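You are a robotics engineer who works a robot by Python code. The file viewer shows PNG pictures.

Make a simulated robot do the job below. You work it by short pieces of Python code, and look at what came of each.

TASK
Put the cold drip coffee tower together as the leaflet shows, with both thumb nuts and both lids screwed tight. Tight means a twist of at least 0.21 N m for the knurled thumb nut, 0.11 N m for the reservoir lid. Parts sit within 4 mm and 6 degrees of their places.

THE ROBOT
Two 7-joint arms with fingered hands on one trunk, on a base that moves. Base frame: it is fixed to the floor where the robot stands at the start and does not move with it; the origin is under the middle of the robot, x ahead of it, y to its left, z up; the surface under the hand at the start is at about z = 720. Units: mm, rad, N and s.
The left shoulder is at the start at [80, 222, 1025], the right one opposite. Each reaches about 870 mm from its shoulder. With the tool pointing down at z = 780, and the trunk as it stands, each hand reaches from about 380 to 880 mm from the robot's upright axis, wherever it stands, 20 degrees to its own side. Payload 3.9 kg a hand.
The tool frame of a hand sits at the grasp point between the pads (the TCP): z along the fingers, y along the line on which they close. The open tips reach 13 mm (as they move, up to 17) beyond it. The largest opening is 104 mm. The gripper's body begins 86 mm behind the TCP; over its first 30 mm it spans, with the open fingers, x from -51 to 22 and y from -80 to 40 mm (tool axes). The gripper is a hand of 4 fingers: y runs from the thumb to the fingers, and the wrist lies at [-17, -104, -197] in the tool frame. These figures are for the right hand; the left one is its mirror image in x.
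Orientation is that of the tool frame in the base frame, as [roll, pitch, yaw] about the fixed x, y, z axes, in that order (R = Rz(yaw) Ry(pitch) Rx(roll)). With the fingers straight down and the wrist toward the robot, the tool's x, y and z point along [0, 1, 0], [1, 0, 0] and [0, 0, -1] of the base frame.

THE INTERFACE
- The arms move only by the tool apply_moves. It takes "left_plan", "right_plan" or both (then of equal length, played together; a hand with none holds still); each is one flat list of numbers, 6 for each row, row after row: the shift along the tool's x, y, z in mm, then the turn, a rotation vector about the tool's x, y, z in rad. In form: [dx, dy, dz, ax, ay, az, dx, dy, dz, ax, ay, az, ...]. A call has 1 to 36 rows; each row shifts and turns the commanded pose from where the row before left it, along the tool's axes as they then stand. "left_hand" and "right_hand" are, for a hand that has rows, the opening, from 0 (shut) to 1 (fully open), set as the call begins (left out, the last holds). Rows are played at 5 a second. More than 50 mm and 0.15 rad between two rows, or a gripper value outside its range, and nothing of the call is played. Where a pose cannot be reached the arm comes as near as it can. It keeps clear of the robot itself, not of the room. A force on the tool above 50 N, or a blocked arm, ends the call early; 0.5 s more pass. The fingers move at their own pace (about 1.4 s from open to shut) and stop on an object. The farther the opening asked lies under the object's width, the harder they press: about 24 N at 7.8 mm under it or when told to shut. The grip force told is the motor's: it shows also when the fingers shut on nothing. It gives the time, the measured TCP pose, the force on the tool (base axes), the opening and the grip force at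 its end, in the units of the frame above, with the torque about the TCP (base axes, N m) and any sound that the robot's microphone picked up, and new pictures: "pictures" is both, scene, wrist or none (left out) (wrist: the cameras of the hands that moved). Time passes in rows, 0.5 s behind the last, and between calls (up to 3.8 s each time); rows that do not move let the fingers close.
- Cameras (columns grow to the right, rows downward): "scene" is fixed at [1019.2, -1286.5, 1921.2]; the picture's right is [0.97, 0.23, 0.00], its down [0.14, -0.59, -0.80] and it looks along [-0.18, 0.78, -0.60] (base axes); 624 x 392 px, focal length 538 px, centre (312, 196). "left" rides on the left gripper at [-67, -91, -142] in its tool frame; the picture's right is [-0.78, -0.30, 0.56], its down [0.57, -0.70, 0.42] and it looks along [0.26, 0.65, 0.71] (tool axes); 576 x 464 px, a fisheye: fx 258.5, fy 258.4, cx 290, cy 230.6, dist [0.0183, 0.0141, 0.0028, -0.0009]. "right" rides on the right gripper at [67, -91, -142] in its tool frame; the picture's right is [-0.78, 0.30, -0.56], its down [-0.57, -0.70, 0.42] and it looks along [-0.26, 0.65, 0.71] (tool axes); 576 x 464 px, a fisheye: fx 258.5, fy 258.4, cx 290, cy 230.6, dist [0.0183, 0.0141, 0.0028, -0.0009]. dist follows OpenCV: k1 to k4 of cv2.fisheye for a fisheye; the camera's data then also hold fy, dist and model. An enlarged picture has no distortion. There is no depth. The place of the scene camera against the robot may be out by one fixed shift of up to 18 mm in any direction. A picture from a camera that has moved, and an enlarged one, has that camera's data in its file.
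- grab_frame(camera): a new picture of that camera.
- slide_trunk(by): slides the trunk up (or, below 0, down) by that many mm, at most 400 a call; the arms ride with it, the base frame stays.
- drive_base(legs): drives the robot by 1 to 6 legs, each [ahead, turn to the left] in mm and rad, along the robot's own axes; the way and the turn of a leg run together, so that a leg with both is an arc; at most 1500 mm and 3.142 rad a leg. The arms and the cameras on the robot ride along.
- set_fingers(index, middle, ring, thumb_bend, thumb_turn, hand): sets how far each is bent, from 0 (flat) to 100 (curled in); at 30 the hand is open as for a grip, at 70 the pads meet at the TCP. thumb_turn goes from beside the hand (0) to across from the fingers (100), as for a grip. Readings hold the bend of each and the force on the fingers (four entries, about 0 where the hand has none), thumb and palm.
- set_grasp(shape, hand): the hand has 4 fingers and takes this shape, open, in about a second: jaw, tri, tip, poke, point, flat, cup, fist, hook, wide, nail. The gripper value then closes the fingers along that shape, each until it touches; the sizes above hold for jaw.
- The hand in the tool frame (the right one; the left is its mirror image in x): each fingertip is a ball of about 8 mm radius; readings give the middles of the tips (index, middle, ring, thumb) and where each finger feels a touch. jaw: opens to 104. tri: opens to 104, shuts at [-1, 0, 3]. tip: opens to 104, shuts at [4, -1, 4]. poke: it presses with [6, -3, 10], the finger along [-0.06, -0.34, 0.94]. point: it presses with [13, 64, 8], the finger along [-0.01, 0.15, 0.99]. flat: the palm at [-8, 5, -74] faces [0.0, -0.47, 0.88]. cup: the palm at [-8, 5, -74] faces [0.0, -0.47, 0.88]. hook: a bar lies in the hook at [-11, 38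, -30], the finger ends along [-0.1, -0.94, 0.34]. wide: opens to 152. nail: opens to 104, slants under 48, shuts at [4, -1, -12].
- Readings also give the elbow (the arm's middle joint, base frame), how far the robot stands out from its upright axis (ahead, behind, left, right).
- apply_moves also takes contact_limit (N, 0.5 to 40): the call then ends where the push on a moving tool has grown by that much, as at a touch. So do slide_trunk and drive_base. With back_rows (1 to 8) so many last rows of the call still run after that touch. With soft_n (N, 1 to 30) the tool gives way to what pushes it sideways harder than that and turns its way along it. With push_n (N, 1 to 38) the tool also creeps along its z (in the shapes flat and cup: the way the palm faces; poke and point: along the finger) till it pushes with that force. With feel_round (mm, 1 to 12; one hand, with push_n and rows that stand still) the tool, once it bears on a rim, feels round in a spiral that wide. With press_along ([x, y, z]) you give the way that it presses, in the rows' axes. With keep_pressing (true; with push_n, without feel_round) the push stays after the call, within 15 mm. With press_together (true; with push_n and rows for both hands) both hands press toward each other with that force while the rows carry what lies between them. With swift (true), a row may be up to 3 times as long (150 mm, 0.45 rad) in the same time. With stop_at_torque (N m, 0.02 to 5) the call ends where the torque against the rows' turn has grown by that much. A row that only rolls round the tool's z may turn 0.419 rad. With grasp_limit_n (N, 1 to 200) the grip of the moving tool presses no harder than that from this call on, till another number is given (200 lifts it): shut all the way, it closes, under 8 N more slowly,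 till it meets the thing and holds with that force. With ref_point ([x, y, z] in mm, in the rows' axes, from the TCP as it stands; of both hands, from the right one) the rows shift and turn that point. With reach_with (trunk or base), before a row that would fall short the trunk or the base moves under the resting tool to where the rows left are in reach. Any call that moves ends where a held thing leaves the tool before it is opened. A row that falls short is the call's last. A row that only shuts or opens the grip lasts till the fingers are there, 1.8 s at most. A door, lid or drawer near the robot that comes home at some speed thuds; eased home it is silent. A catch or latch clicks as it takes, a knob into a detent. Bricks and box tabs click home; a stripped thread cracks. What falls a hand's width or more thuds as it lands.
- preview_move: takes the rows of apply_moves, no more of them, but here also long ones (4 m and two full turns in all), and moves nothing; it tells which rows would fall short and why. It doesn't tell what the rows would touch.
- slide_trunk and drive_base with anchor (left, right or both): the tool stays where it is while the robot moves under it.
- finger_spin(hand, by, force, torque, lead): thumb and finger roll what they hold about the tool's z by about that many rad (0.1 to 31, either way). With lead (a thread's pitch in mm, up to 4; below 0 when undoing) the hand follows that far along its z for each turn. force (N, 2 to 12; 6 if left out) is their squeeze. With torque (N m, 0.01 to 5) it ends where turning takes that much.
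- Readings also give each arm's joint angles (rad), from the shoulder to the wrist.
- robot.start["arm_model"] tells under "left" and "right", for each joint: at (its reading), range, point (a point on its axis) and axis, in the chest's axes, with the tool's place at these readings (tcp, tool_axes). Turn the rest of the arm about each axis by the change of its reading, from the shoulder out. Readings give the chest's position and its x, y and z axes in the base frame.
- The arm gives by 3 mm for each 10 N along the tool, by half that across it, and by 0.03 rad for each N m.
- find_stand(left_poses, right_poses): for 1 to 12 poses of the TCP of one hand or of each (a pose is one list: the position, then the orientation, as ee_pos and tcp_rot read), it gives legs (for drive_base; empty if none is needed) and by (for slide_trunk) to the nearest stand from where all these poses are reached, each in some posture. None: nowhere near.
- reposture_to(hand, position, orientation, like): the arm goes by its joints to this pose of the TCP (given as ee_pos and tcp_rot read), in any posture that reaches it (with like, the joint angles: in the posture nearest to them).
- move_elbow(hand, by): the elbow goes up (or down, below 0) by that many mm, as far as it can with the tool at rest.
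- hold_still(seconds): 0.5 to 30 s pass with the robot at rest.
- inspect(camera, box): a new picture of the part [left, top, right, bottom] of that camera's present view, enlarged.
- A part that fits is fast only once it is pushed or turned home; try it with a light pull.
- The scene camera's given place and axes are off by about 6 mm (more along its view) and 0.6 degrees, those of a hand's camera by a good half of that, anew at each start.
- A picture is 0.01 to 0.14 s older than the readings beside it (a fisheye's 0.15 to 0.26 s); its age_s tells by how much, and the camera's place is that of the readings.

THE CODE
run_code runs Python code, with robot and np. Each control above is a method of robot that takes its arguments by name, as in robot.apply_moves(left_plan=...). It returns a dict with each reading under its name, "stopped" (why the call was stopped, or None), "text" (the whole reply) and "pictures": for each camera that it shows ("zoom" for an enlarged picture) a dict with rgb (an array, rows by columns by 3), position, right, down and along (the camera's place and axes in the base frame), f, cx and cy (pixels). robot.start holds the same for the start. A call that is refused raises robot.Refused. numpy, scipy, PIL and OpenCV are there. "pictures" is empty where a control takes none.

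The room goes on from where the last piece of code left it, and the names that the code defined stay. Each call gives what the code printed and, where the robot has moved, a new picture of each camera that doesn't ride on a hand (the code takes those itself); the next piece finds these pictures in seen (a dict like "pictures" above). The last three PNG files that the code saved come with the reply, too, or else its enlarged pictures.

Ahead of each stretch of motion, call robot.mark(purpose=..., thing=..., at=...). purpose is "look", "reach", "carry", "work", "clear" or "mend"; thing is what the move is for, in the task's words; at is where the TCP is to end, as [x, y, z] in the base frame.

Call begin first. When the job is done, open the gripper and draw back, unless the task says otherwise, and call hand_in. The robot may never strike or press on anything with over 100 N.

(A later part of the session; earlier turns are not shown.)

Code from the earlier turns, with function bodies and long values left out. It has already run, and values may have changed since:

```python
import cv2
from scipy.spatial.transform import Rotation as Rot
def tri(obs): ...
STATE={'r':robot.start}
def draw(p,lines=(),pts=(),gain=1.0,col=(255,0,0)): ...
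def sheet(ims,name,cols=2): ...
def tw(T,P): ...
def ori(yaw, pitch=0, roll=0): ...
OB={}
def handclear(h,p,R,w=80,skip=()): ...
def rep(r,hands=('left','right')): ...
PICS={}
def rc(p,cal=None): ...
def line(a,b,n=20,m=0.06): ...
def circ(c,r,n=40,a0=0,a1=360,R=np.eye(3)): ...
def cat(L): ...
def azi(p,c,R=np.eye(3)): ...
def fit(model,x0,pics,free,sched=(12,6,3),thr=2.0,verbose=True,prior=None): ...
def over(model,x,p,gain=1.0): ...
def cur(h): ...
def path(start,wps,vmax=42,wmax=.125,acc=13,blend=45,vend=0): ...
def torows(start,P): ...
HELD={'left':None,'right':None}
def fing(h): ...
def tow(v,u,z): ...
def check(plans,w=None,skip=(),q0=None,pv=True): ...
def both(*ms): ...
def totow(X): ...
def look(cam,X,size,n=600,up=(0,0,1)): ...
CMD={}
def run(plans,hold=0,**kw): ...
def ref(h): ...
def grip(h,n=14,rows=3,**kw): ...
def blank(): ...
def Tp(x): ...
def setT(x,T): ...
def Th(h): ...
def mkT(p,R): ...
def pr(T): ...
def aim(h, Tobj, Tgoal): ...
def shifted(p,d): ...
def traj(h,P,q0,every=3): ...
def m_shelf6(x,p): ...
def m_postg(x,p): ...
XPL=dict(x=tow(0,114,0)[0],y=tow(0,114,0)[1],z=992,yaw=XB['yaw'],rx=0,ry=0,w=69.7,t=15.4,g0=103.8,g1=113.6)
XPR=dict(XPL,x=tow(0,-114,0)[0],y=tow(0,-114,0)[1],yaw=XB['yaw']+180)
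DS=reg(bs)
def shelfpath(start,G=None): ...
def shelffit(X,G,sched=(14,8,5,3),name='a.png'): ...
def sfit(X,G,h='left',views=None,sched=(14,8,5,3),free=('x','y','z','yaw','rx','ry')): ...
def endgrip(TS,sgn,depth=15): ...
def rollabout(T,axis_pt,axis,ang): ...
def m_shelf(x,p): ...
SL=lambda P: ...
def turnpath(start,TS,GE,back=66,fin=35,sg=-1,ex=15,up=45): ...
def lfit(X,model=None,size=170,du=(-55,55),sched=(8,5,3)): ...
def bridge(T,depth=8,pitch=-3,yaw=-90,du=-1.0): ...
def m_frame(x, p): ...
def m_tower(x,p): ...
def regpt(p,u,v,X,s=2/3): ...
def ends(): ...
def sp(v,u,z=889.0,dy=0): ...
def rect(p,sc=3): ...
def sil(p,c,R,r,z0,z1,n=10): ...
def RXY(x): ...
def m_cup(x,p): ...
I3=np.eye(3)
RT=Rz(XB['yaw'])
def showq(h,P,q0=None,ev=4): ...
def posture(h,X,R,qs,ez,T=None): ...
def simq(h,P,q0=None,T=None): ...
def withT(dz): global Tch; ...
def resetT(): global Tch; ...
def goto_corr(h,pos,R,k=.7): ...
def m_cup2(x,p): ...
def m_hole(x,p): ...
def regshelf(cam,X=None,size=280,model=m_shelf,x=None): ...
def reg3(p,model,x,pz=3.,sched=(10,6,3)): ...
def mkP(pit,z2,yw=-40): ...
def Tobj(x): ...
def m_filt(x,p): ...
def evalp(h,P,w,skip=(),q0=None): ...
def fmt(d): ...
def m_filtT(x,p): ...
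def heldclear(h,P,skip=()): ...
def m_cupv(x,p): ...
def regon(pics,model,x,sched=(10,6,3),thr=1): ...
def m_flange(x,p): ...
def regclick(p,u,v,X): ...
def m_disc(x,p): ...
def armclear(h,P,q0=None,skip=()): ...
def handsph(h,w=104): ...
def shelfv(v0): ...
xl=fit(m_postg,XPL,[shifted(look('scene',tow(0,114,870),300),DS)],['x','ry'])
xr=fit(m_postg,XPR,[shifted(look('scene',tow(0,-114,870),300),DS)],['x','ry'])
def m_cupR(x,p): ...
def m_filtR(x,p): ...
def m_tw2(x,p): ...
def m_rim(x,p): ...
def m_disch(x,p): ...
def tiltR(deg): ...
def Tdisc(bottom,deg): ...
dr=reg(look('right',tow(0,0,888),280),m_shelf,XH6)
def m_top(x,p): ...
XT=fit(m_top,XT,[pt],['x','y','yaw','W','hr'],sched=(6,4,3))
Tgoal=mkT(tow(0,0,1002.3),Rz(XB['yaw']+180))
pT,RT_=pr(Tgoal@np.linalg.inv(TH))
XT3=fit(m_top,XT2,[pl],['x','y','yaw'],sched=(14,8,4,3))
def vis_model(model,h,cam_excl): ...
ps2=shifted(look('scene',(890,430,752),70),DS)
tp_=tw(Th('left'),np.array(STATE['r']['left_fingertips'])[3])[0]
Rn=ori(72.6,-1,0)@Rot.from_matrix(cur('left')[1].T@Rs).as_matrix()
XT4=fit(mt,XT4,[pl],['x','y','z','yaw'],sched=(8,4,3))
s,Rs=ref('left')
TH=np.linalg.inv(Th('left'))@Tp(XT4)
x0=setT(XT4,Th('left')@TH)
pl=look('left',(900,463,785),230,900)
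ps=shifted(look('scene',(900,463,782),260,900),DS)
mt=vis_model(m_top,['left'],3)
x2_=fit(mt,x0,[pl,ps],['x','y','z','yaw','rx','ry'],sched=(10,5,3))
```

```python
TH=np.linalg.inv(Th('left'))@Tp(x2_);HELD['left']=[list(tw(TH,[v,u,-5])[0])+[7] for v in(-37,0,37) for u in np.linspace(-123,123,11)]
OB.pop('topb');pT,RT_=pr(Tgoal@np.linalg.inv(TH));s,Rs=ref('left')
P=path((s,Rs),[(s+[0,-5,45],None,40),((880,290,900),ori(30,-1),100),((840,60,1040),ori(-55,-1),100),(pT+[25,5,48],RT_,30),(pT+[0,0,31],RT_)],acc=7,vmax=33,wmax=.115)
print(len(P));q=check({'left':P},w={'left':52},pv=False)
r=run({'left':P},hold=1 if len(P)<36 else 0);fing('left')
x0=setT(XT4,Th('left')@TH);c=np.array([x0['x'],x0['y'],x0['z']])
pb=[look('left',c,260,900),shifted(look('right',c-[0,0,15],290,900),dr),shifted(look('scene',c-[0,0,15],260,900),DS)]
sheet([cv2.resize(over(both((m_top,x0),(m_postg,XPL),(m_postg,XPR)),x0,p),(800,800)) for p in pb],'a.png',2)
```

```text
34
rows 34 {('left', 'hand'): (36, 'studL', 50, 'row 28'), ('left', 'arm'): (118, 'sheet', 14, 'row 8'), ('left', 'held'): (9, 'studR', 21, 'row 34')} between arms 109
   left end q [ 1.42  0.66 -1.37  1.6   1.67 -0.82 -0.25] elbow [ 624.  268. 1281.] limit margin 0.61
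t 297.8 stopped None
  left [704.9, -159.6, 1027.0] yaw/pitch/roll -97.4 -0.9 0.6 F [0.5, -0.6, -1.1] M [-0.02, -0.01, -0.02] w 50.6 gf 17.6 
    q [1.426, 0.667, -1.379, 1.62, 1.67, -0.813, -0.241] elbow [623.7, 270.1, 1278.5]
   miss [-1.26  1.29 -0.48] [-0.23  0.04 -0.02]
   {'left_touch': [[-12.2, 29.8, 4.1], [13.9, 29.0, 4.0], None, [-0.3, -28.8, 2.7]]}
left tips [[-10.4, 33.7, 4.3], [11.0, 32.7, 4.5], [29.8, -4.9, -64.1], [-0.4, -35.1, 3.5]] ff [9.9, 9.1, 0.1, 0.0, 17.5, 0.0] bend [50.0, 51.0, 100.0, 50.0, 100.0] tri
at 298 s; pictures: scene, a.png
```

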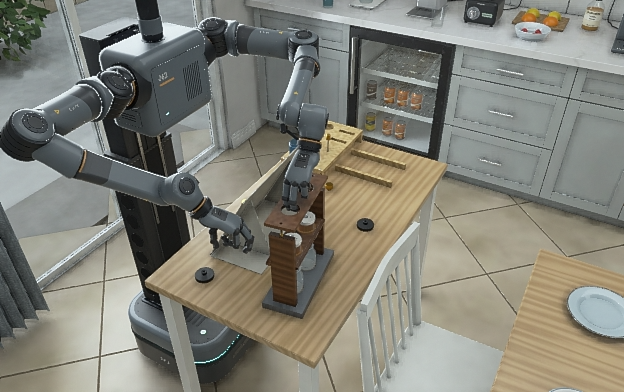

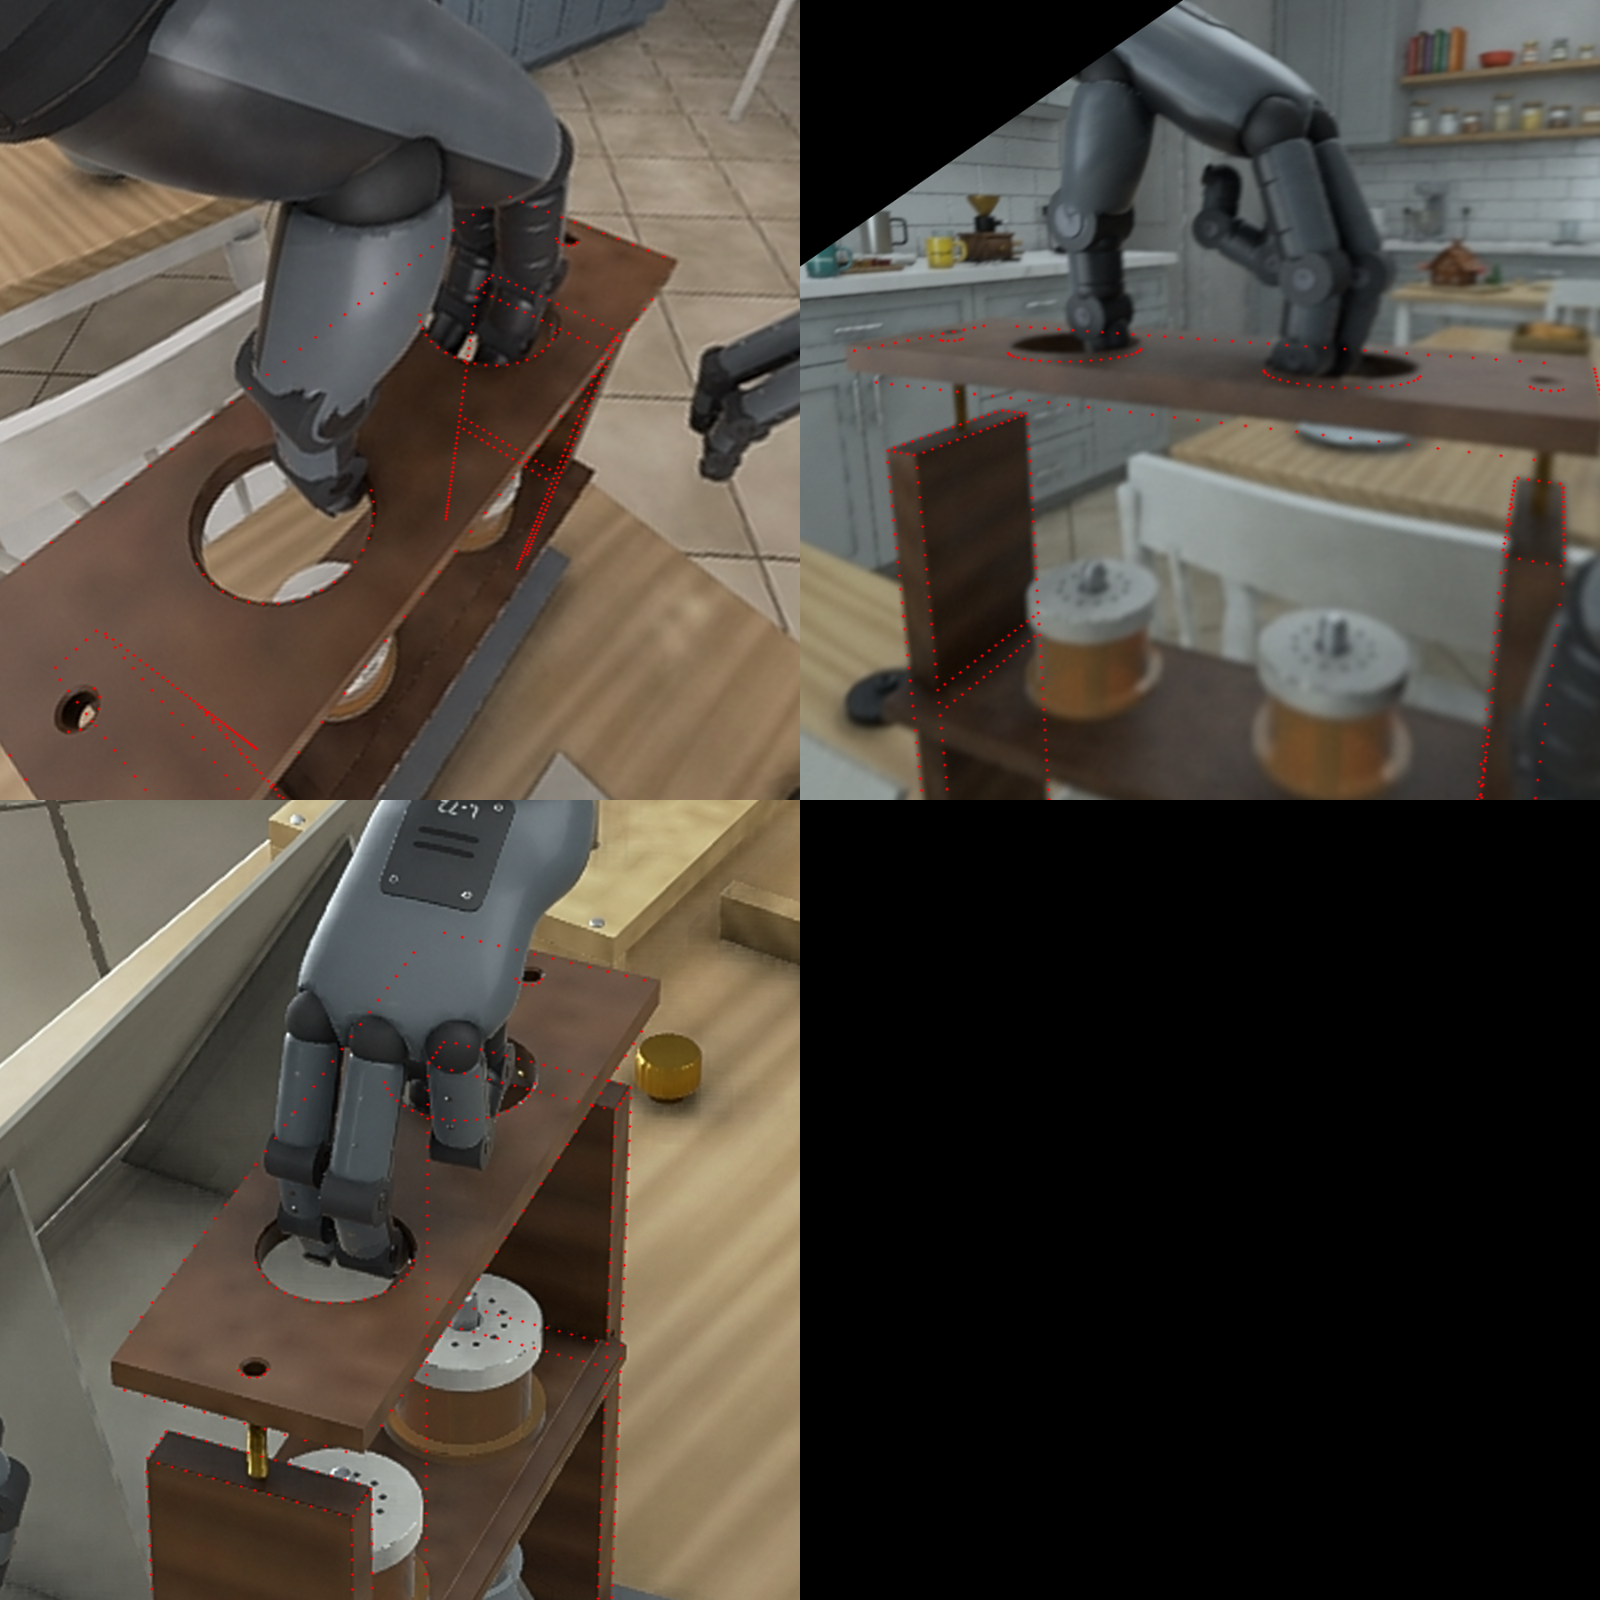

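```python
def m_ptop(x,p,hgt=90):
    T=Tp(x);R=T[:3,:3];c=T[:3,3];f=lambda a,b,z:c+R@np.array([a,b,z]);w,t=x['w']/2,x['t']/2;cl=R.T@(p['P0']-c);L=[]
    sa,sb=np.sign(cl[0]),np.sign(cl[1])
    cs=[(sa,-sb),(-sa,sb),(sa,sb)] if abs(cl[1])>t and abs(cl[0])>w else ([(sa,1),(sa,-1)] if abs(cl[1])<=t else [(1,sb),(-1,sb)])
    for a,b in cs: L.append(line(f(a*w,b*t,-5),f(a*w,b*t,-hgt),14))
    L+=[line(f(-w,sb*t,0),f(w,sb*t,0),10),line(f(sa*w,-t,0),f(sa*w,t,0),4)]
    L+=sil(p,c,R,3,3,11,5)
    return cat(L)
def close(cam,X,size,d): return shifted(look(cam,X,size),d)
pR=[close('scene',tow(0,-114,985),130,DS),close('right',tow(0,-114,990),130,dr)];pLf=[close('scene',tow(0,114,985),130,DS),close('right',tow(0,114,990),130,dr)]
xr=fit(m_ptop,XPR,pR,['x','y','z'],sched=(8,4,3));xl=fit(m_ptop,XPL,pLf,['x','y','z'],sched=(8,4,3));print(totow([xr['x'],xr['y'],xr['z']]),totow([xl['x'],xl['y'],xl['z']]))
mt=vis_model(m_top,['left'],3)
xb=fit(mt,x0,pR+pLf,['x','y','z','yaw','rx','ry'],sched=(12,6,3));xb2=fit(mt,xb,[pb[0]],['x','y','z','yaw','rx','ry'],sched=(8,4,3))
for x_ in(x0,xb,xb2): print([totow(tw(Tp(x_),[0,s*114,-10])[0]) for s in(1,-1)])
sheet([over(both((m_top,xb),(m_ptop,xr)),xb,p) for p in pR]+[over(both((m_top,xb),(m_ptop,xl)),xb,p) for p in pLf],'a.png',2)
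```

```text
Traceback (most recent call last):
  File "code204", line 11, in <module>
    xr=fit(m_ptop,XPR,pR,['x','y','z'],sched=(8,4,3));xl=fit(m_ptop,XPL,pLf,['x','y','z'],sched=(8,4,3));print(totow([xr['x'],xr['y'],xr['z']]),totow([xl['x'],xl['y'],xl['z']]))
  File "code20", line 37, in fit
    s=least_squares(res,[x[k] for k in free],loss='cauchy',f_scale=max(.7,w/5),diff_step=None,x_scale=1.0)
  File "code20", line 34, in res
    o=[((proj(p,model(y,p)[0])-m)*nr).sum(1)[ok] for p,(m,nr,ok) in zip(pc,E)]
         ~~~~~~~~~~~~~~~~~~~~~^~
ValueError: operands could not be broadcast together with shapes (66,2) (52,2)
at 298 s; pictures: 981_zoom.png, 982_zoom.png, 983_zoom.png
```

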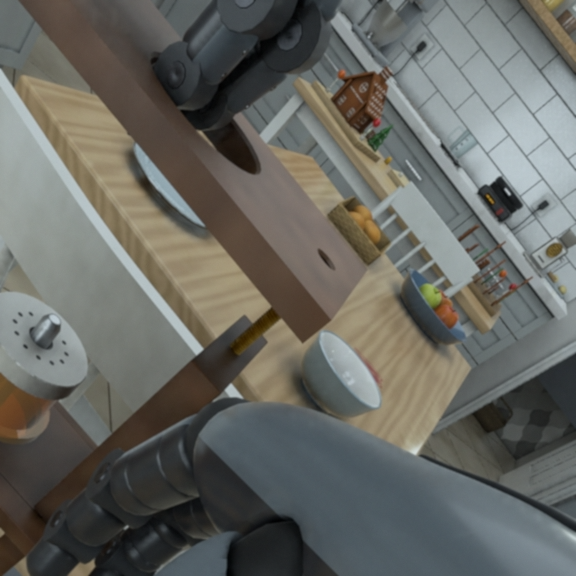

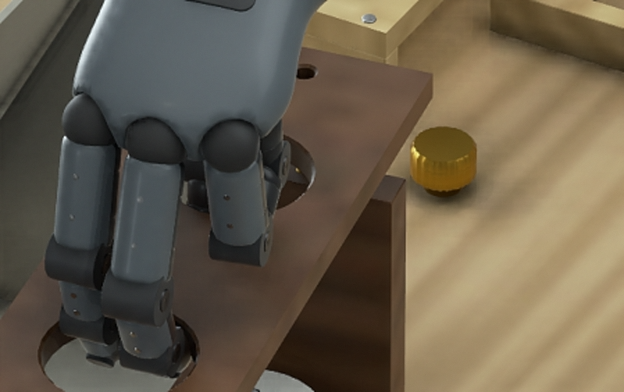

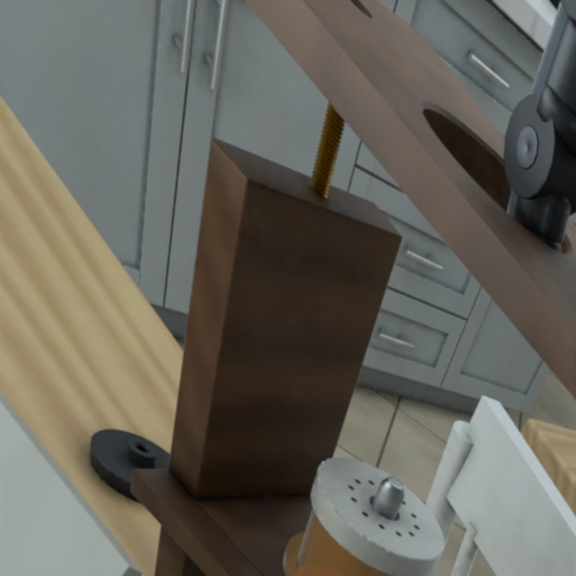

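```python
def m_ptop(x,p,hgt=90):
    T=Tp(x);R=T[:3,:3];c=T[:3,3];f=lambda a,b,z:c+R@np.array([a,b,z]);w,t=x['w']/2,x['t']/2;X0=XPL if x['y']>-160 else XPR;T0=Tp(X0);cl=T0[:3,:3].T@(p['P0']-T0[:3,3]);L=[]
    sa,sb=np.sign(cl[0]),np.sign(cl[1])
    cs=[(sa,-sb),(-sa,sb),(sa,sb)] if abs(cl[1])>t+10 and abs(cl[0])>w else ([(sa,1),(sa,-1)] if abs(cl[1])<=t+10 else [(1,sb),(-1,sb)])
    for a,b in cs: L.append(line(f(a*w,b*t,-5),f(a*w,b*t,-hgt),14))
    L+=[line(f(-w,sb*t,0),f(w,sb*t,0),10),line(f(sa*w,-t,0),f(sa*w,t,0),4)]
    L+=sil(p,c,R,3,3,11,5)
    return cat(L)
xr=fit(m_ptop,XPR,pR,['x','y','z'],sched=(8,4,3));xl=fit(m_ptop,XPL,pLf,['x','y','z'],sched=(8,4,3));print(totow([xr['x'],xr['y'],xr['z']]),totow([xl['x'],xl['y'],xl['z']]))
mt=vis_model(m_top,['left'],3)
xb=fit(mt,x0,pR+pLf,['x','y','z','yaw','rx','ry'],sched=(12,6,3));xb2=fit(mt,xb,[pb[0]],['x','y','z','yaw','rx','ry'],sched=(8,4,3))
for x_ in(x0,xb,xb2): print([totow(tw(Tp(x_),[0,s*114,-10])[0]) for s in(1,-1)])
sheet([over(both((m_top,xb),(m_ptop,xr)),xb,p) for p in pR]+[over(both((m_top,xb),(m_ptop,xl)),xb,p) for p in pLf],'a.png',2)
```

```text
{'x': 693.98, 'y': -274.41, 'z': 993.84} n [64, 32] med 0.53
{'x': 724.03, 'y': -47.8, 'z': 992.83} n [39, 51] med 0.43
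[   0.9  -114.96  993.84] [  0.02 113.63 992.83]
{'x': 707.87, 'y': -159.35, 'z': 1033.12, 'yaw': 172.44, 'rx': -0.8, 'ry': 0.16} n [40, 16, 26, 7] med 0.28
{'x': 706.7, 'y': -159.26, 'z': 1034.07, 'yaw': 172.22, 'rx': 0.25, 'ry': 0.76} n [83] med 0.46
[array([  -1.46, -112.91, 1023.27]), array([  -1.39,  115.09, 1022.36])]
[array([  -0.48, -113.16, 1024.05]), array([  -1.34,  114.83, 1022.2 ])]
[array([  -2.17, -113.14, 1023.9 ]), array([  -2.13,  114.86, 1024.24])]
at 298 s; pictures: a.png
```

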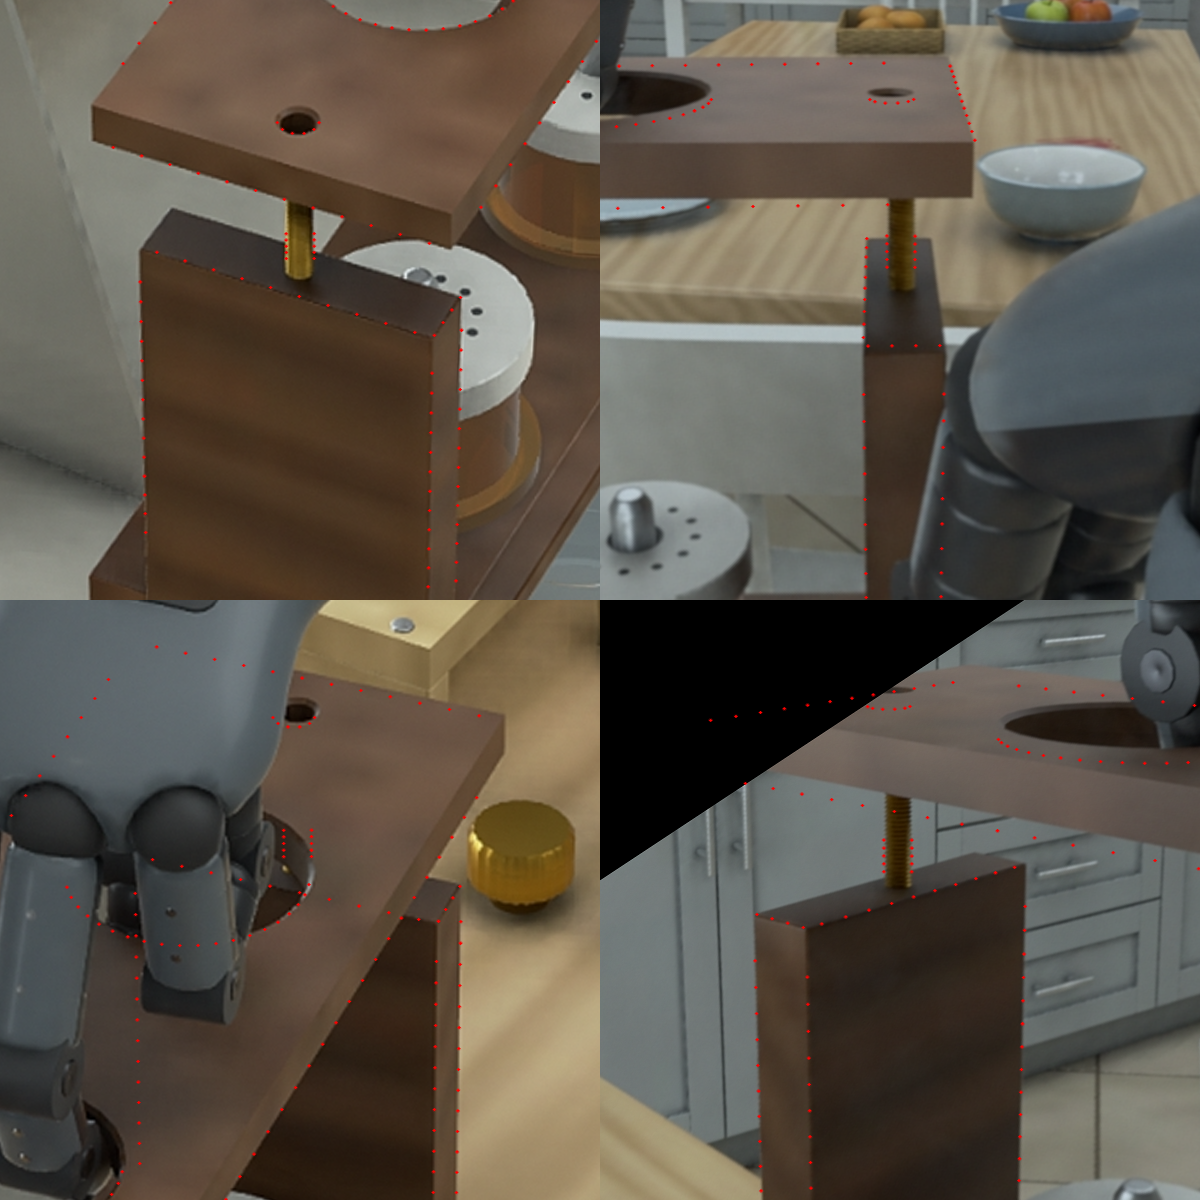

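```python
hR,e1=tri([(pR[0],297,120,1),(pR[1],290,92,1)]);hL,e2=tri([(pLf[0],300,111,1),(pLf[1],296,90,1)]);print(totow(hR),e1,totow(hL),e2,np.linalg.norm(hR-hL))
sRt,e1=tri([(pR[0],299.5,274,1),(pR[1],302,287,1)]);print('stud R foot',totow(sRt),e1)
sLt=np.array([xl['x'],xl['y'],992.8])
def frame_from(a,b,ry):
    u=(b-a)/np.linalg.norm(b-a);v=np.cross(u,[0,0,1]);v/=np.linalg.norm(v);v=Rot.from_rotvec(u*ry).apply(v);return mkT((a+b)/2,np.c_[v,u,np.cross(v,u)])
To=frame_from(hR,hL,0.004);Tg=frame_from(np.r_[sRt[:2],1027.5],np.r_[sLt[:2],1027.5],0)
p1,R1=aim('left',To,Tg);print(p1-ref('left')[0],np.degrees(Rot.from_matrix(R1@ref('left')[1].T).as_rotvec()))
TH2=np.linalg.inv(Th('left'))@To
r=run({'left':path(ref('left'),[(p1,R1)],vmax=4,acc=3)},hold=1,contact_limit=2.5)
pR=[close('scene',tow(0,-114,1010),80,DS),close('right',tow(0,-114,1010),80,dr)];pLf=[close('scene',tow(0,114,1010),80,DS),close('right',tow(0,114,1010),80,dr)]
ims=[]
for pp,st in((pR,sRt),(pLf,sLt)):
    for p in pp: ims.append(draw(rc(p),lines=[np.array([np.r_[st[:2],985],np.r_[st[:2],1040]])]))
sheet(ims,'a.png',2)
```

```text
[  -0.3  -113.21 1034.86] [0.6, 0.6] [   0.48  114.   1034.93] [0.5, 0.5] 227.21546696747114
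stud R foot [   0.86 -115.19  992.78] [0.1, 0.1]
[-0.41 -0.6  -7.65] [-0.16 -0.21  0.4 ]
t 298.8 stopped None
  left [706.2, -160.3, 1018.3] yaw/pitch/roll -97.4 -0.9 0.5 F [0.1, 0.3, -0.9] M [-0.02, -0.01, -0.02] w 50.6 gf 18.3 
    q [1.414, 0.661, -1.386, 1.616, 1.66, -0.801, -0.243] elbow [627.0, 270.5, 1278.3]
   miss [ 0.45  1.19 -1.54] [-0.05  0.36 -0.42]
   {'left_touch': [[-12.3, 30.0, 3.5], [14.3, 29.3, 4.1], None, [0.0, -29.1, 3.2]]}
at 299 s; pictures: scene, a.png
```

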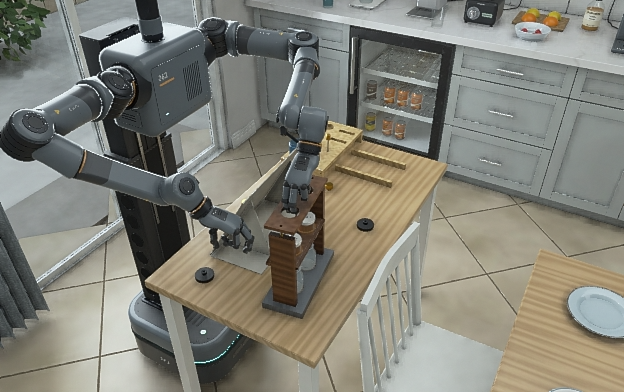

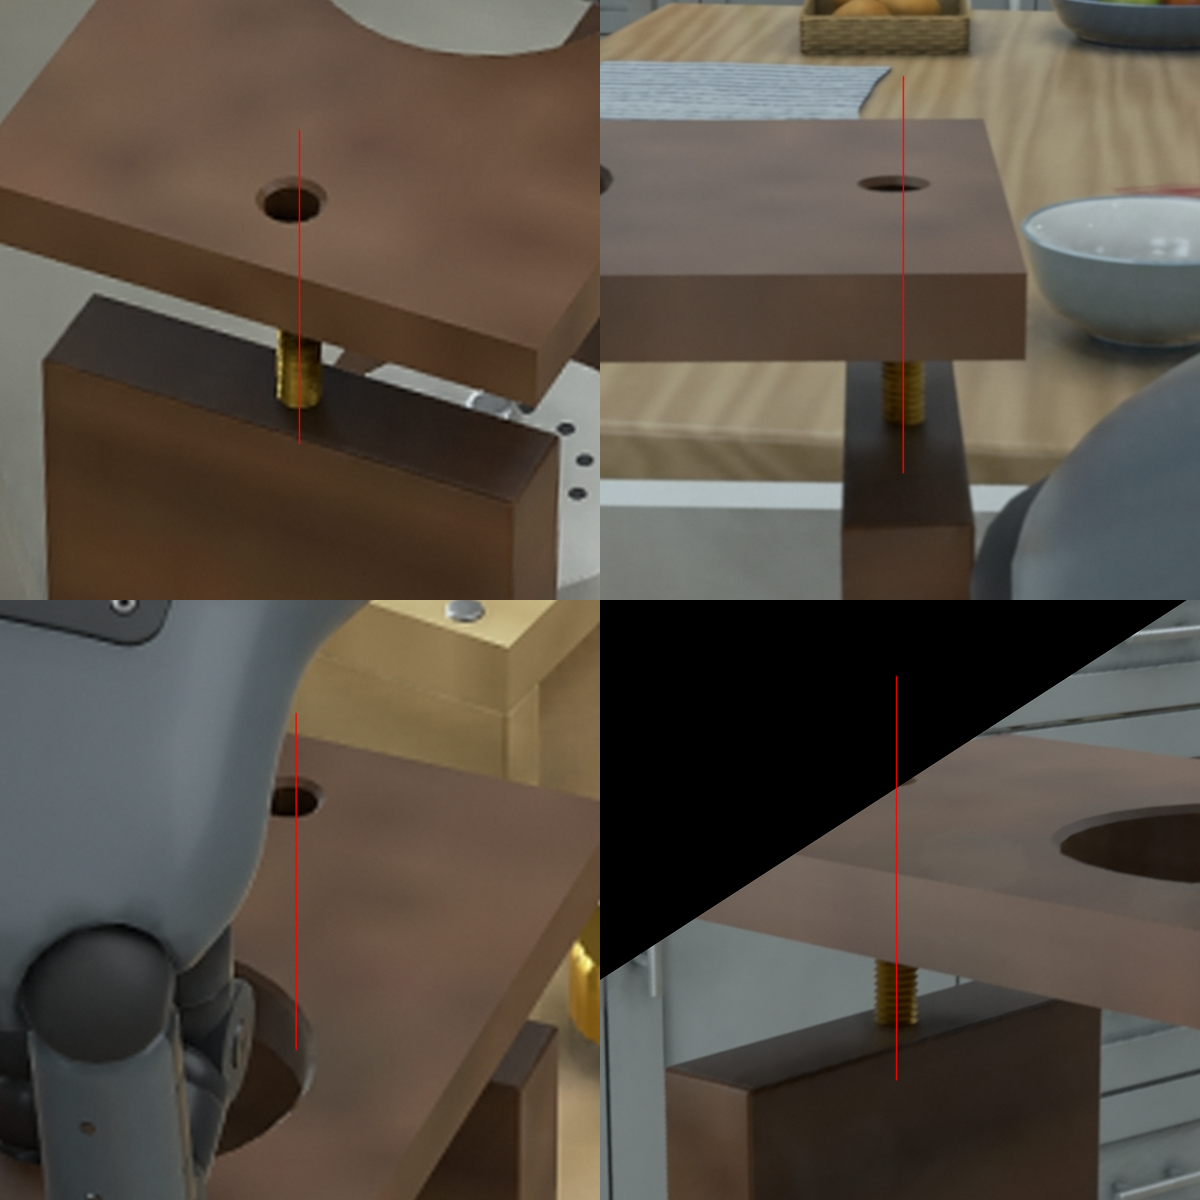

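```python
s,Rs=ref('left');d=RT@[1.5,-1.5,0]
P=[(s+d+[0,0,-1],Rs),(s+d+[0,0,-3.5],Rs)]+[(s+d+[0,0,-z],Rs) for z in(6,8.5,11.5,15,19,22.5,25,27)]
robot.mark(purpose='carry',thing='top board',at=list(P[-1][0]+[0,0,2]))
r=run({'left':P},contact_limit=3.5);fing('left');print('board top z',(Th('left')@TH2)[2,3])
pR=[close('scene',tow(0,-114,1005),80,DS),close('right',tow(0,-114,1005),80,dr)];pLf=[close('scene',tow(0,114,1005),80,DS),close('right',tow(0,114,1005),80,dr)]
ims=[]
for pp,st in((pR,sRt),(pLf,sLt)):
    for p in pp: ims.append(draw(rc(p),lines=[np.array([np.r_[st[:2],1020],np.r_[st[:2],1040]])]))
sheet(ims,'a.png',2)
```

```text
t 301.4 stopped stopped in row 10 (left hand): the force on the tool changed by as much as was asked; the commanded pose now lies on the row's line, as far along as the tool got
  left [706.2, -161.5, 995.6] yaw/pitch/roll -97.4 -0.9 0.6 F [-0.1, 0.3, -0.3] M [0.0, 0.0, 0.04] w 50.6 gf 18.1 
    q [1.381, 0.63, -1.398, 1.578, 1.635, -0.778, -0.262] elbow [621.6, 263.3, 1260.5]
   {'left_touch': [[-12.0, 29.8, 4.9], [14.9, 29.1, 3.7], None, [0.2, -29.6, 3.5]], 'stopped in row 10 (left hand)': "the force on the tool changed by as much as was asked; the commanded pose now lies on the row's line, as far along as the tool got"}
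left tips [[-10.4, 33.7, 4.3], [11.0, 32.7, 4.5], [29.8, -4.9, -64.1], [-0.4, -35.1, 3.5]] ff [10.3, 9.3, 0.1, 0.0, 18.0, 0.1] bend [50.0, 51.0, 100.0, 50.0, 100.0] tri
board top z 1003.4915391535611
at 301 s; pictures: scene, a.png
```

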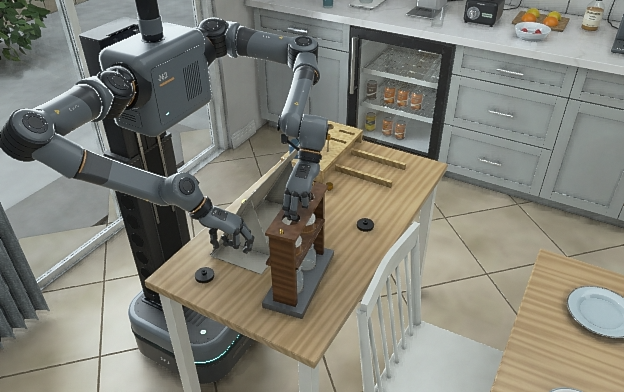

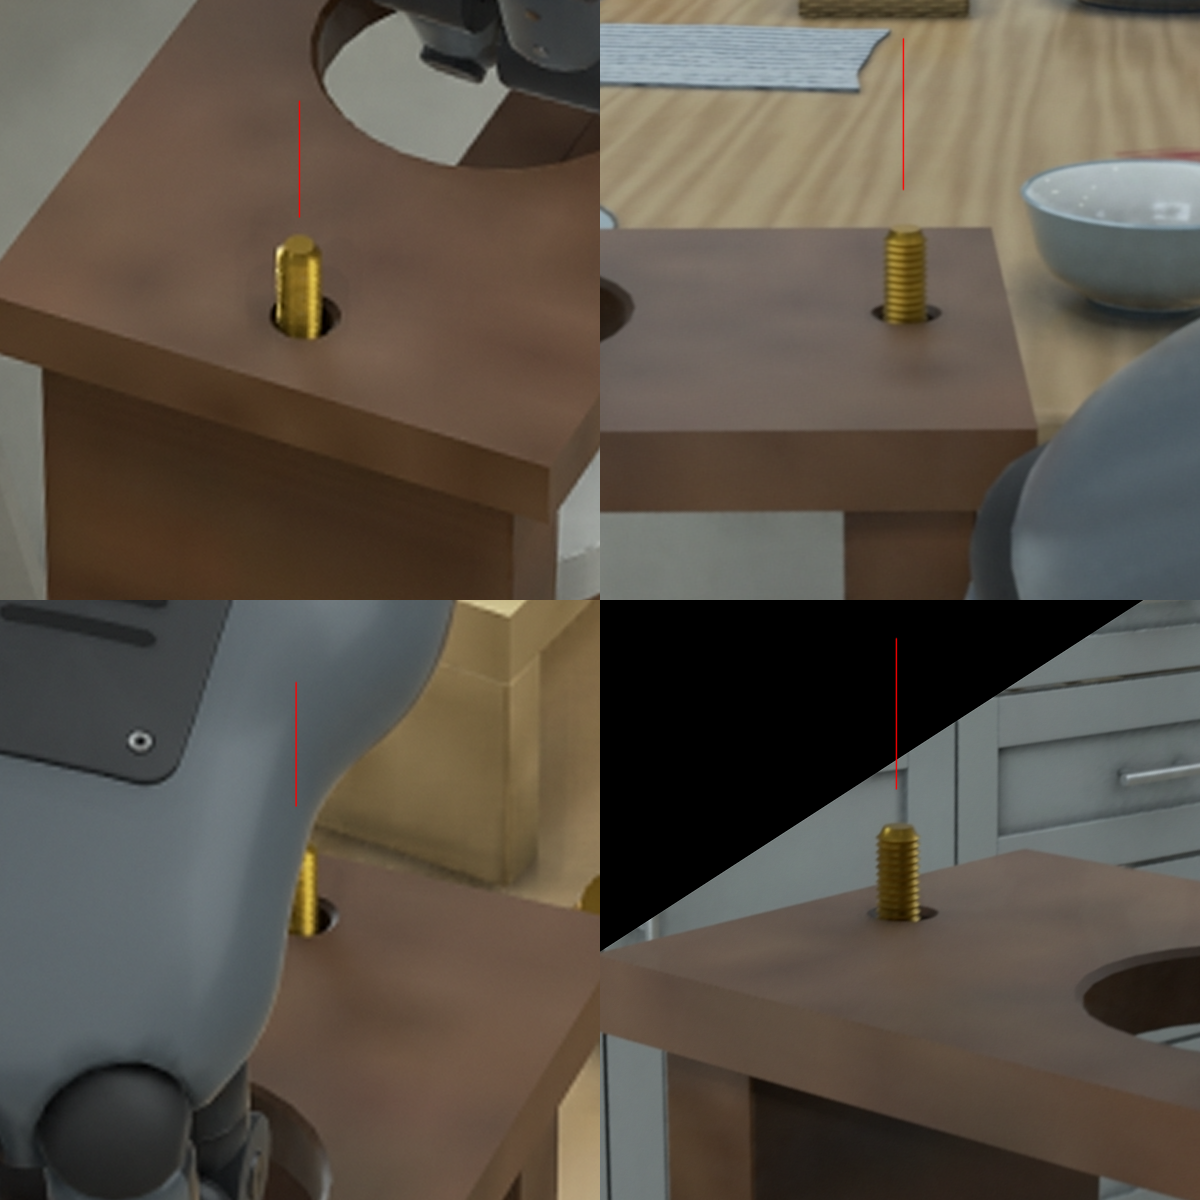

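```python
def m_nut(x,p):
    R=RXY(x);c=np.array([x['x'],x['y'],x['z']]);a=azi(p,c,R)   # c: centre of the top face
    return cat([circ(c-R@[0,0,.8],x['r']-.5,20,a+100,a+260,R=R),circ(c-R@[0,0,x['t']],x['r']-.5,16,a-70,a+70,R=R)]+sil(p,c,R,x['r'],-x['t']+2,-2,4))
XN1=dict(x=701,y=320,z=744,r=15,t=14,rx=0,ry=0);XN2=dict(XN1,x=428,y=154)
n1=[close('scene',(701,320,735),60,DS)];n2=[close('scene',(428,154,735),60,DS),close('right',(428,154,735),60,dr),look('left',(428,154,735),60)]
old=[cv2.resize(over(m_nut,XN1,p),(600,600)) for p in PICS['nut1']]
sheet([over(m_nut,XN1,n1[0])]+[over(m_nut,XN2,p) for p in n2[:2]]+old[:3],'a.png',3)
```

```text
at 301 s; pictures: a.png
```

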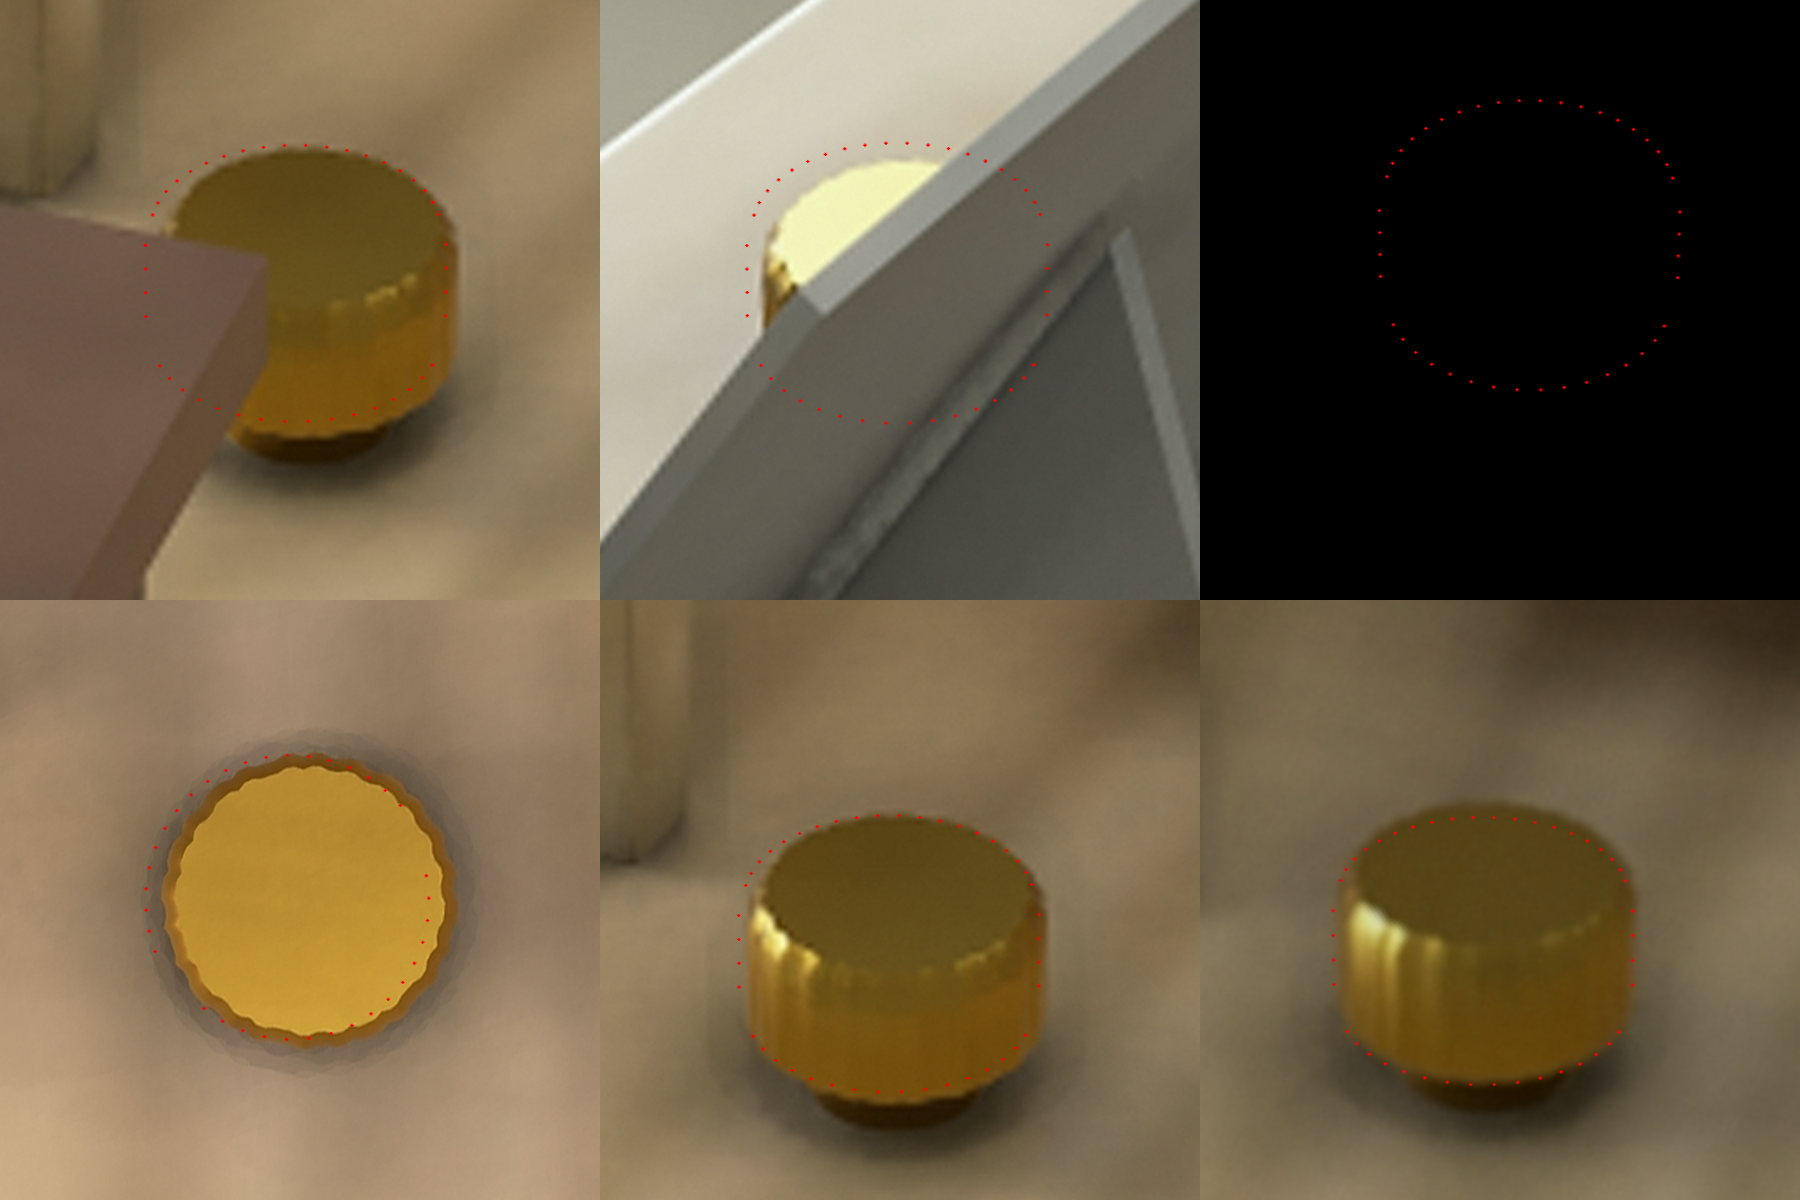

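```python
XN1.update(x=702,y=319.7,z=744.7,r=14.8,t=15.5);XN2=dict(XN1,x=429,y=152.5)
OB['top']=(tow(0,0,998),RT,(42,128,5));HELD['left']=None;HELD['right']=None
OB['nut1']=((702,319.7,733),I3,(13,13,12));OB['nut2']=((429,152.5,733),I3,(13,13,12))
OB['sheet']=(OB['sheet'][0],OB['sheet'][1],OB['sheet'][2])
sL,RL=cur('left');sR,RR=cur('right')
for yaw in(-100,-80,-55,-30,0,20):
    Rg=ori(yaw,0);g=np.array([702,319.7,741.3])
    P=path((sL,RL),[(sL+[0,0,50],None,20),((790,60,1040),ori(-90*.6+yaw*.4,0),100),((770,300,900),ori(yaw,0),80),(g+[0,0,45],Rg,1),(g,Rg)],acc=10)
    print(yaw,fmt(evalp('left',P[3:],50,('nut1',))),armclear('left',P))
for yaw in(20,40,60):
    Rg=ori(yaw,0);g=np.array([429,152.5,741.3])
    P=path((sR,RR),[((445,-245,850),ori(0,0),90),((345,-100,820),ori(yaw*.3,0),70),((395,120,800),Rg,40),(g+[0,0,40],Rg,1),(g,Rg)],acc=9)
    print(yaw,fmt(evalp('right',P,50,('nut2',))),armclear('right',P),robot.preview_move(right_plan=torows(cur('right'),P))['text'].split('\n')[0][:200])
```

```text
-100 J4 1.78 J6 0.8 dq 0.13 lim 0.57 cl 15 em 0.0003 q [ 0.57  1.25 -1.23  1.4   2.29 -0.8  -1.76] el [ 507.  489. 1195.] (78, 'n1')
-80 J4 1.88 J6 0.51 dq 0.12 lim 0.53 cl 17 em 0.0004 q [ 0.53  1.34 -1.26  1.54  2.33 -0.52 -1.51] el [ 493.  505. 1210.] (54, 'n1')
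-55 J4 2.03 J6 0.0 dq 0.27 lim 0.48 cl 17 em 0.001 q [ 0.47  1.42 -1.44  1.76  1.21 -0.   -0.09] el [ 474.  520. 1221.] (38, 'n1')
-30 J4 2.13 J6 0.17 dq 0.27 lim 0.39 cl 21 em 0.0005 q [ 0.04  1.31 -1.03  1.65 -0.27 -0.17  1.52] el [ 418.  535. 1177.] (42, 'n1')
0 J4 2.18 J6 0.65 dq 0.16 lim 0.34 cl -21 em 0.0009 q [ 0.41  1.36 -1.51  1.77 -0.26 -0.65  2.15] el [ 467.  519. 1202.] (37, 'sheet')
20 J4 2.2 J6 0.72 dq 0.16 lim 0.31 cl -19 em 0.0008 q [ 0.53  1.31 -1.64  1.83 -0.03 -0.93  2.32] el [ 488.  504. 1197.] (5, 'sheet')
20 J4 2.39 J6 0.45 dq 0.19 lim 0.12 cl 9 em 0.0006 q [ 0.33  0.32 -1.77  1.73 -0.4  -1.15  1.38] el [ 262. -230. 1005.] (160, 'gus0') every row is in reach
40 J4 2.38 J6 0.45 dq 0.2 lim 0.13 cl 13 em 0.0007 q [ 0.47  0.39 -1.81  1.78 -0.26 -0.93  1.14] el [ 296. -256. 1026.] (130, 'gus0') every row is in reach
60 J4 2.38 J6 0.45 dq 0.2 lim 0.14 cl 20 em 0.0008 q [ 0.66  0.41 -1.89  1.81 -0.04 -0.71  0.91] el [ 344. -269. 1056.] (94, 'gus0') every row is in reach
at 301 s; pictures: scene
```

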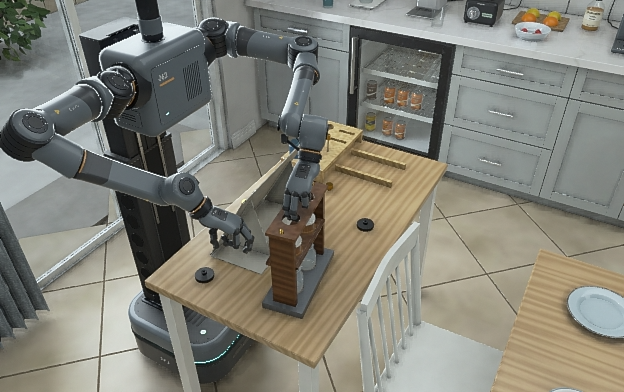

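```python
RgL=ori(-118,0);gL=np.array([702,319.7,741.3])-RgL@[-3,0,0];RgR=ori(65,0);gR=np.array([429,152.5,741.3])-RgR@[3,0,0]
PL=[(sL,RL)]*2+path((sL,RL),[(sL+[0,0,55],None,20),((790,60,1045),ori(-102,0),100),((755,295,890),RgL,80),(gL+[0,0,45],RgL)],acc=10)
PR=path((sR,RR),[((445,-245,850),ori(0,0),90),((345,-100,820),ori(18,0),70),((395,115,805),RgR,40),(gR+[0,0,45],RgR)],acc=9)
q=check({'left':PL,'right':PR},w={'left':68,'right':55},skip=('top',));print(min(handclear('left',p,R,68)[:2] for p,R in PL[5:]))
check({'left':path(PL[-1],[(gL,None)]),'right':path(PR[-1],[(gR,None)])},w={'left':50,'right':50},skip=('nut1','nut2'),q0=q)
print(fmt(evalp('left',PL,50,('top',))));print(fmt(evalp('right',PR,50)))
```

```text
rows 23 {('left', 'hand'): (25, 'studL', 42, 'row 9'), ('left', 'arm'): (133, 'n1', 15, 'row 23'), ('right', 'hand'): (31, 'sheet', 42, 'row 8'), ('right', 'arm'): (95, 'gus0', 13, 'row 21')} between arms 100
   left end q [ 0.65  1.29 -1.21  1.45  2.21 -1.04 -1.88] elbow [ 516.  487. 1213.] limit margin 0.64
   right end q [ 0.8   0.45 -1.9   1.96  0.09 -0.74  0.85] elbow [ 374. -281. 1087.] limit margin 0.14
   every row is in reach
(25, 'studL')
rows 4 {('left', 'hand'): (37, 'n1', 51, 'row 4'), ('left', 'arm'): (100, 'n1', 14, 'row 4'), ('right', 'hand'): (19, 'sheet', 22, 'row 4'), ('right', 'arm'): (82, 'gus0', 13, 'row 4')} between arms 211
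   left end q [ 0.62  1.16 -1.22  1.28  2.2  -1.03 -1.95] elbow [ 522.  468. 1181.] limit margin 0.65
   right end q [ 0.73  0.41 -1.92  1.81  0.03 -0.65  0.85] elbow [ 359. -270. 1068.] limit margin 0.58
J4 1.72 J6 0.78 dq 0.13 lim 0.64 cl 26 em 0.0005 q [ 0.65  1.29 -1.21  1.45  2.21 -1.04 -1.88] el [ 516.  487. 1213.]
J4 2.38 J6 0.45 dq 0.2 lim 0.14 cl 33 em 0.0009 q [ 0.8   0.45 -1.9   1.96  0.09 -0.74  0.85] el [ 374. -281. 1087.]
at 301 s; pictures: scene
```

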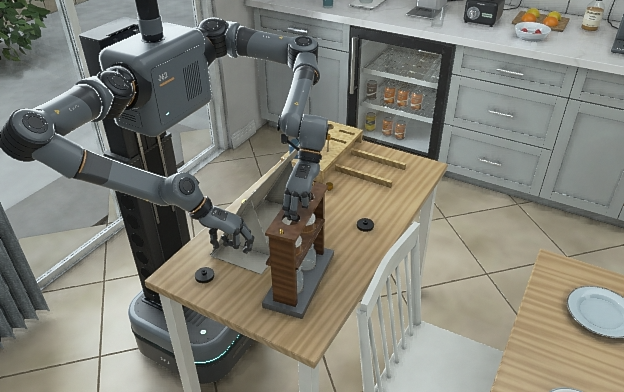

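```python
robot.mark(purpose='reach',thing='thumb nuts',at=list(gL+[0,0,45]))
r=rep(robot.set_grasp(shape='tip',hand='right'),('right',));fing('right');CMD.clear()
r=run({'left':PL,'right':PR},left_hand=0.66,right_hand=0.5)
r=rep(robot.set_grasp(shape='tip',hand='left'),('left',));fing('left');fing('right')
n1=[look('left',(702,319.7,737),70),close('scene',(702,319.7,737),70,DS)];n2=[look('right',(429,152.5,737),70)]
x1=fit(m_nut,XN1,n1[:1],['x','y'],sched=(25,12,6,3));x2=fit(m_nut,XN2,n2,['x','y'],sched=(25,12,6,3))
sheet([over(m_nut,x1,n1[0]),over(m_nut,x1,n1[1]),over(m_nut,x2,n2[0]),look('scene',tow(0,0,900),330),look('scene',(702,320,800),220),look('scene',(429,152,830),260)],'a.png',3)
```

```text
t 302.3 stopped None
  right [554.6, -286.0, 942.3] yaw/pitch/roll 7.6 0.1 0.2 F [0.3, 0.5, 0.6] M [-0.02, -0.02, -0.03] w 101.9 gf 0.0 
    q [0.934, 1.714, -1.637, 2.33, 0.396, -0.44, 1.159] elbow [179.4, -436.4, 1320.8]
right tips [[12.4, 56.8, 3.4], [-10.3, -3.4, -45.0], [-30.1, -7.5, -54.0], [-0.6, -59.5, 1.4]] ff [0.0, 0.1, 0.0, 0.0, 0.0, 0.0] bend [32.0, 92.0, 95.0, 30.0, 98.0] tip
t 307.4 stopped None
  left [704.7, 317.6, 786.0] yaw/pitch/roll -117.8 0.2 0.3 F [0.4, 0.5, -0.3] M [0.01, -0.05, 0.01] w 70.4 gf 0.1 
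    q [0.641, 1.286, -1.204, 1.454, 2.206, -1.033, -1.876] elbow [511.1, 487.8, 1214.2]
  right [430.4, 151.1, 787.6] yaw/pitch/roll 64.9 0.0 -0.1 F [0.3, -0.4, -0.5] M [-0.04, -0.01, -0.01] w 52.2 gf 0.2 
    q [0.81, 0.456, -1.913, 1.967, 0.073, -0.745, 0.862] elbow [374.5, -282.1, 1088.1]
   miss [ 0.05 -0.69 -0.3 ] [-0.32 -0.16  0.15]
   miss [-1.32 -0.13  1.3 ] [-0.02 -0.12 -0.07]
t 308.3 stopped None
  left [704.6, 318.1, 786.0] yaw/pitch/roll -117.8 0.2 0.3 F [-0.5, -0.6, -0.4] M [-0.04, 0.01, 0.02] w 102.1 gf 0.1 
    q [0.641, 1.286, -1.204, 1.454, 2.206, -1.033, -1.878] elbow [511.1, 487.8, 1214.2]
left tips [[-11.8, 55.6, 4.5], [10.9, -3.1, -43.8], [30.5, -7.4, -54.0], [-0.2, -59.9, 0.9]] ff [0.0, 0.0, 0.0, 0.0, 0.0, 0.0] bend [32.0, 92.0, 95.0, 30.0, 97.0] tip
right tips [[10.1, 32.2, 5.6], [-10.1, -3.3, -44.4], [-30.1, -7.5, -54.0], [-0.7, -35.0, 3.0]] ff [0.0, 0.1, 0.0, 0.0, 0.0, 0.0] bend [50.0, 93.0, 95.0, 49.0, 100.0] tip
{'x': 701.34, 'y': 320.17} n [40] med 0.98
{'x': 428.9, 'y': 152.4} n [43] med 0.66
at 308 s; pictures: scene, a.png
```

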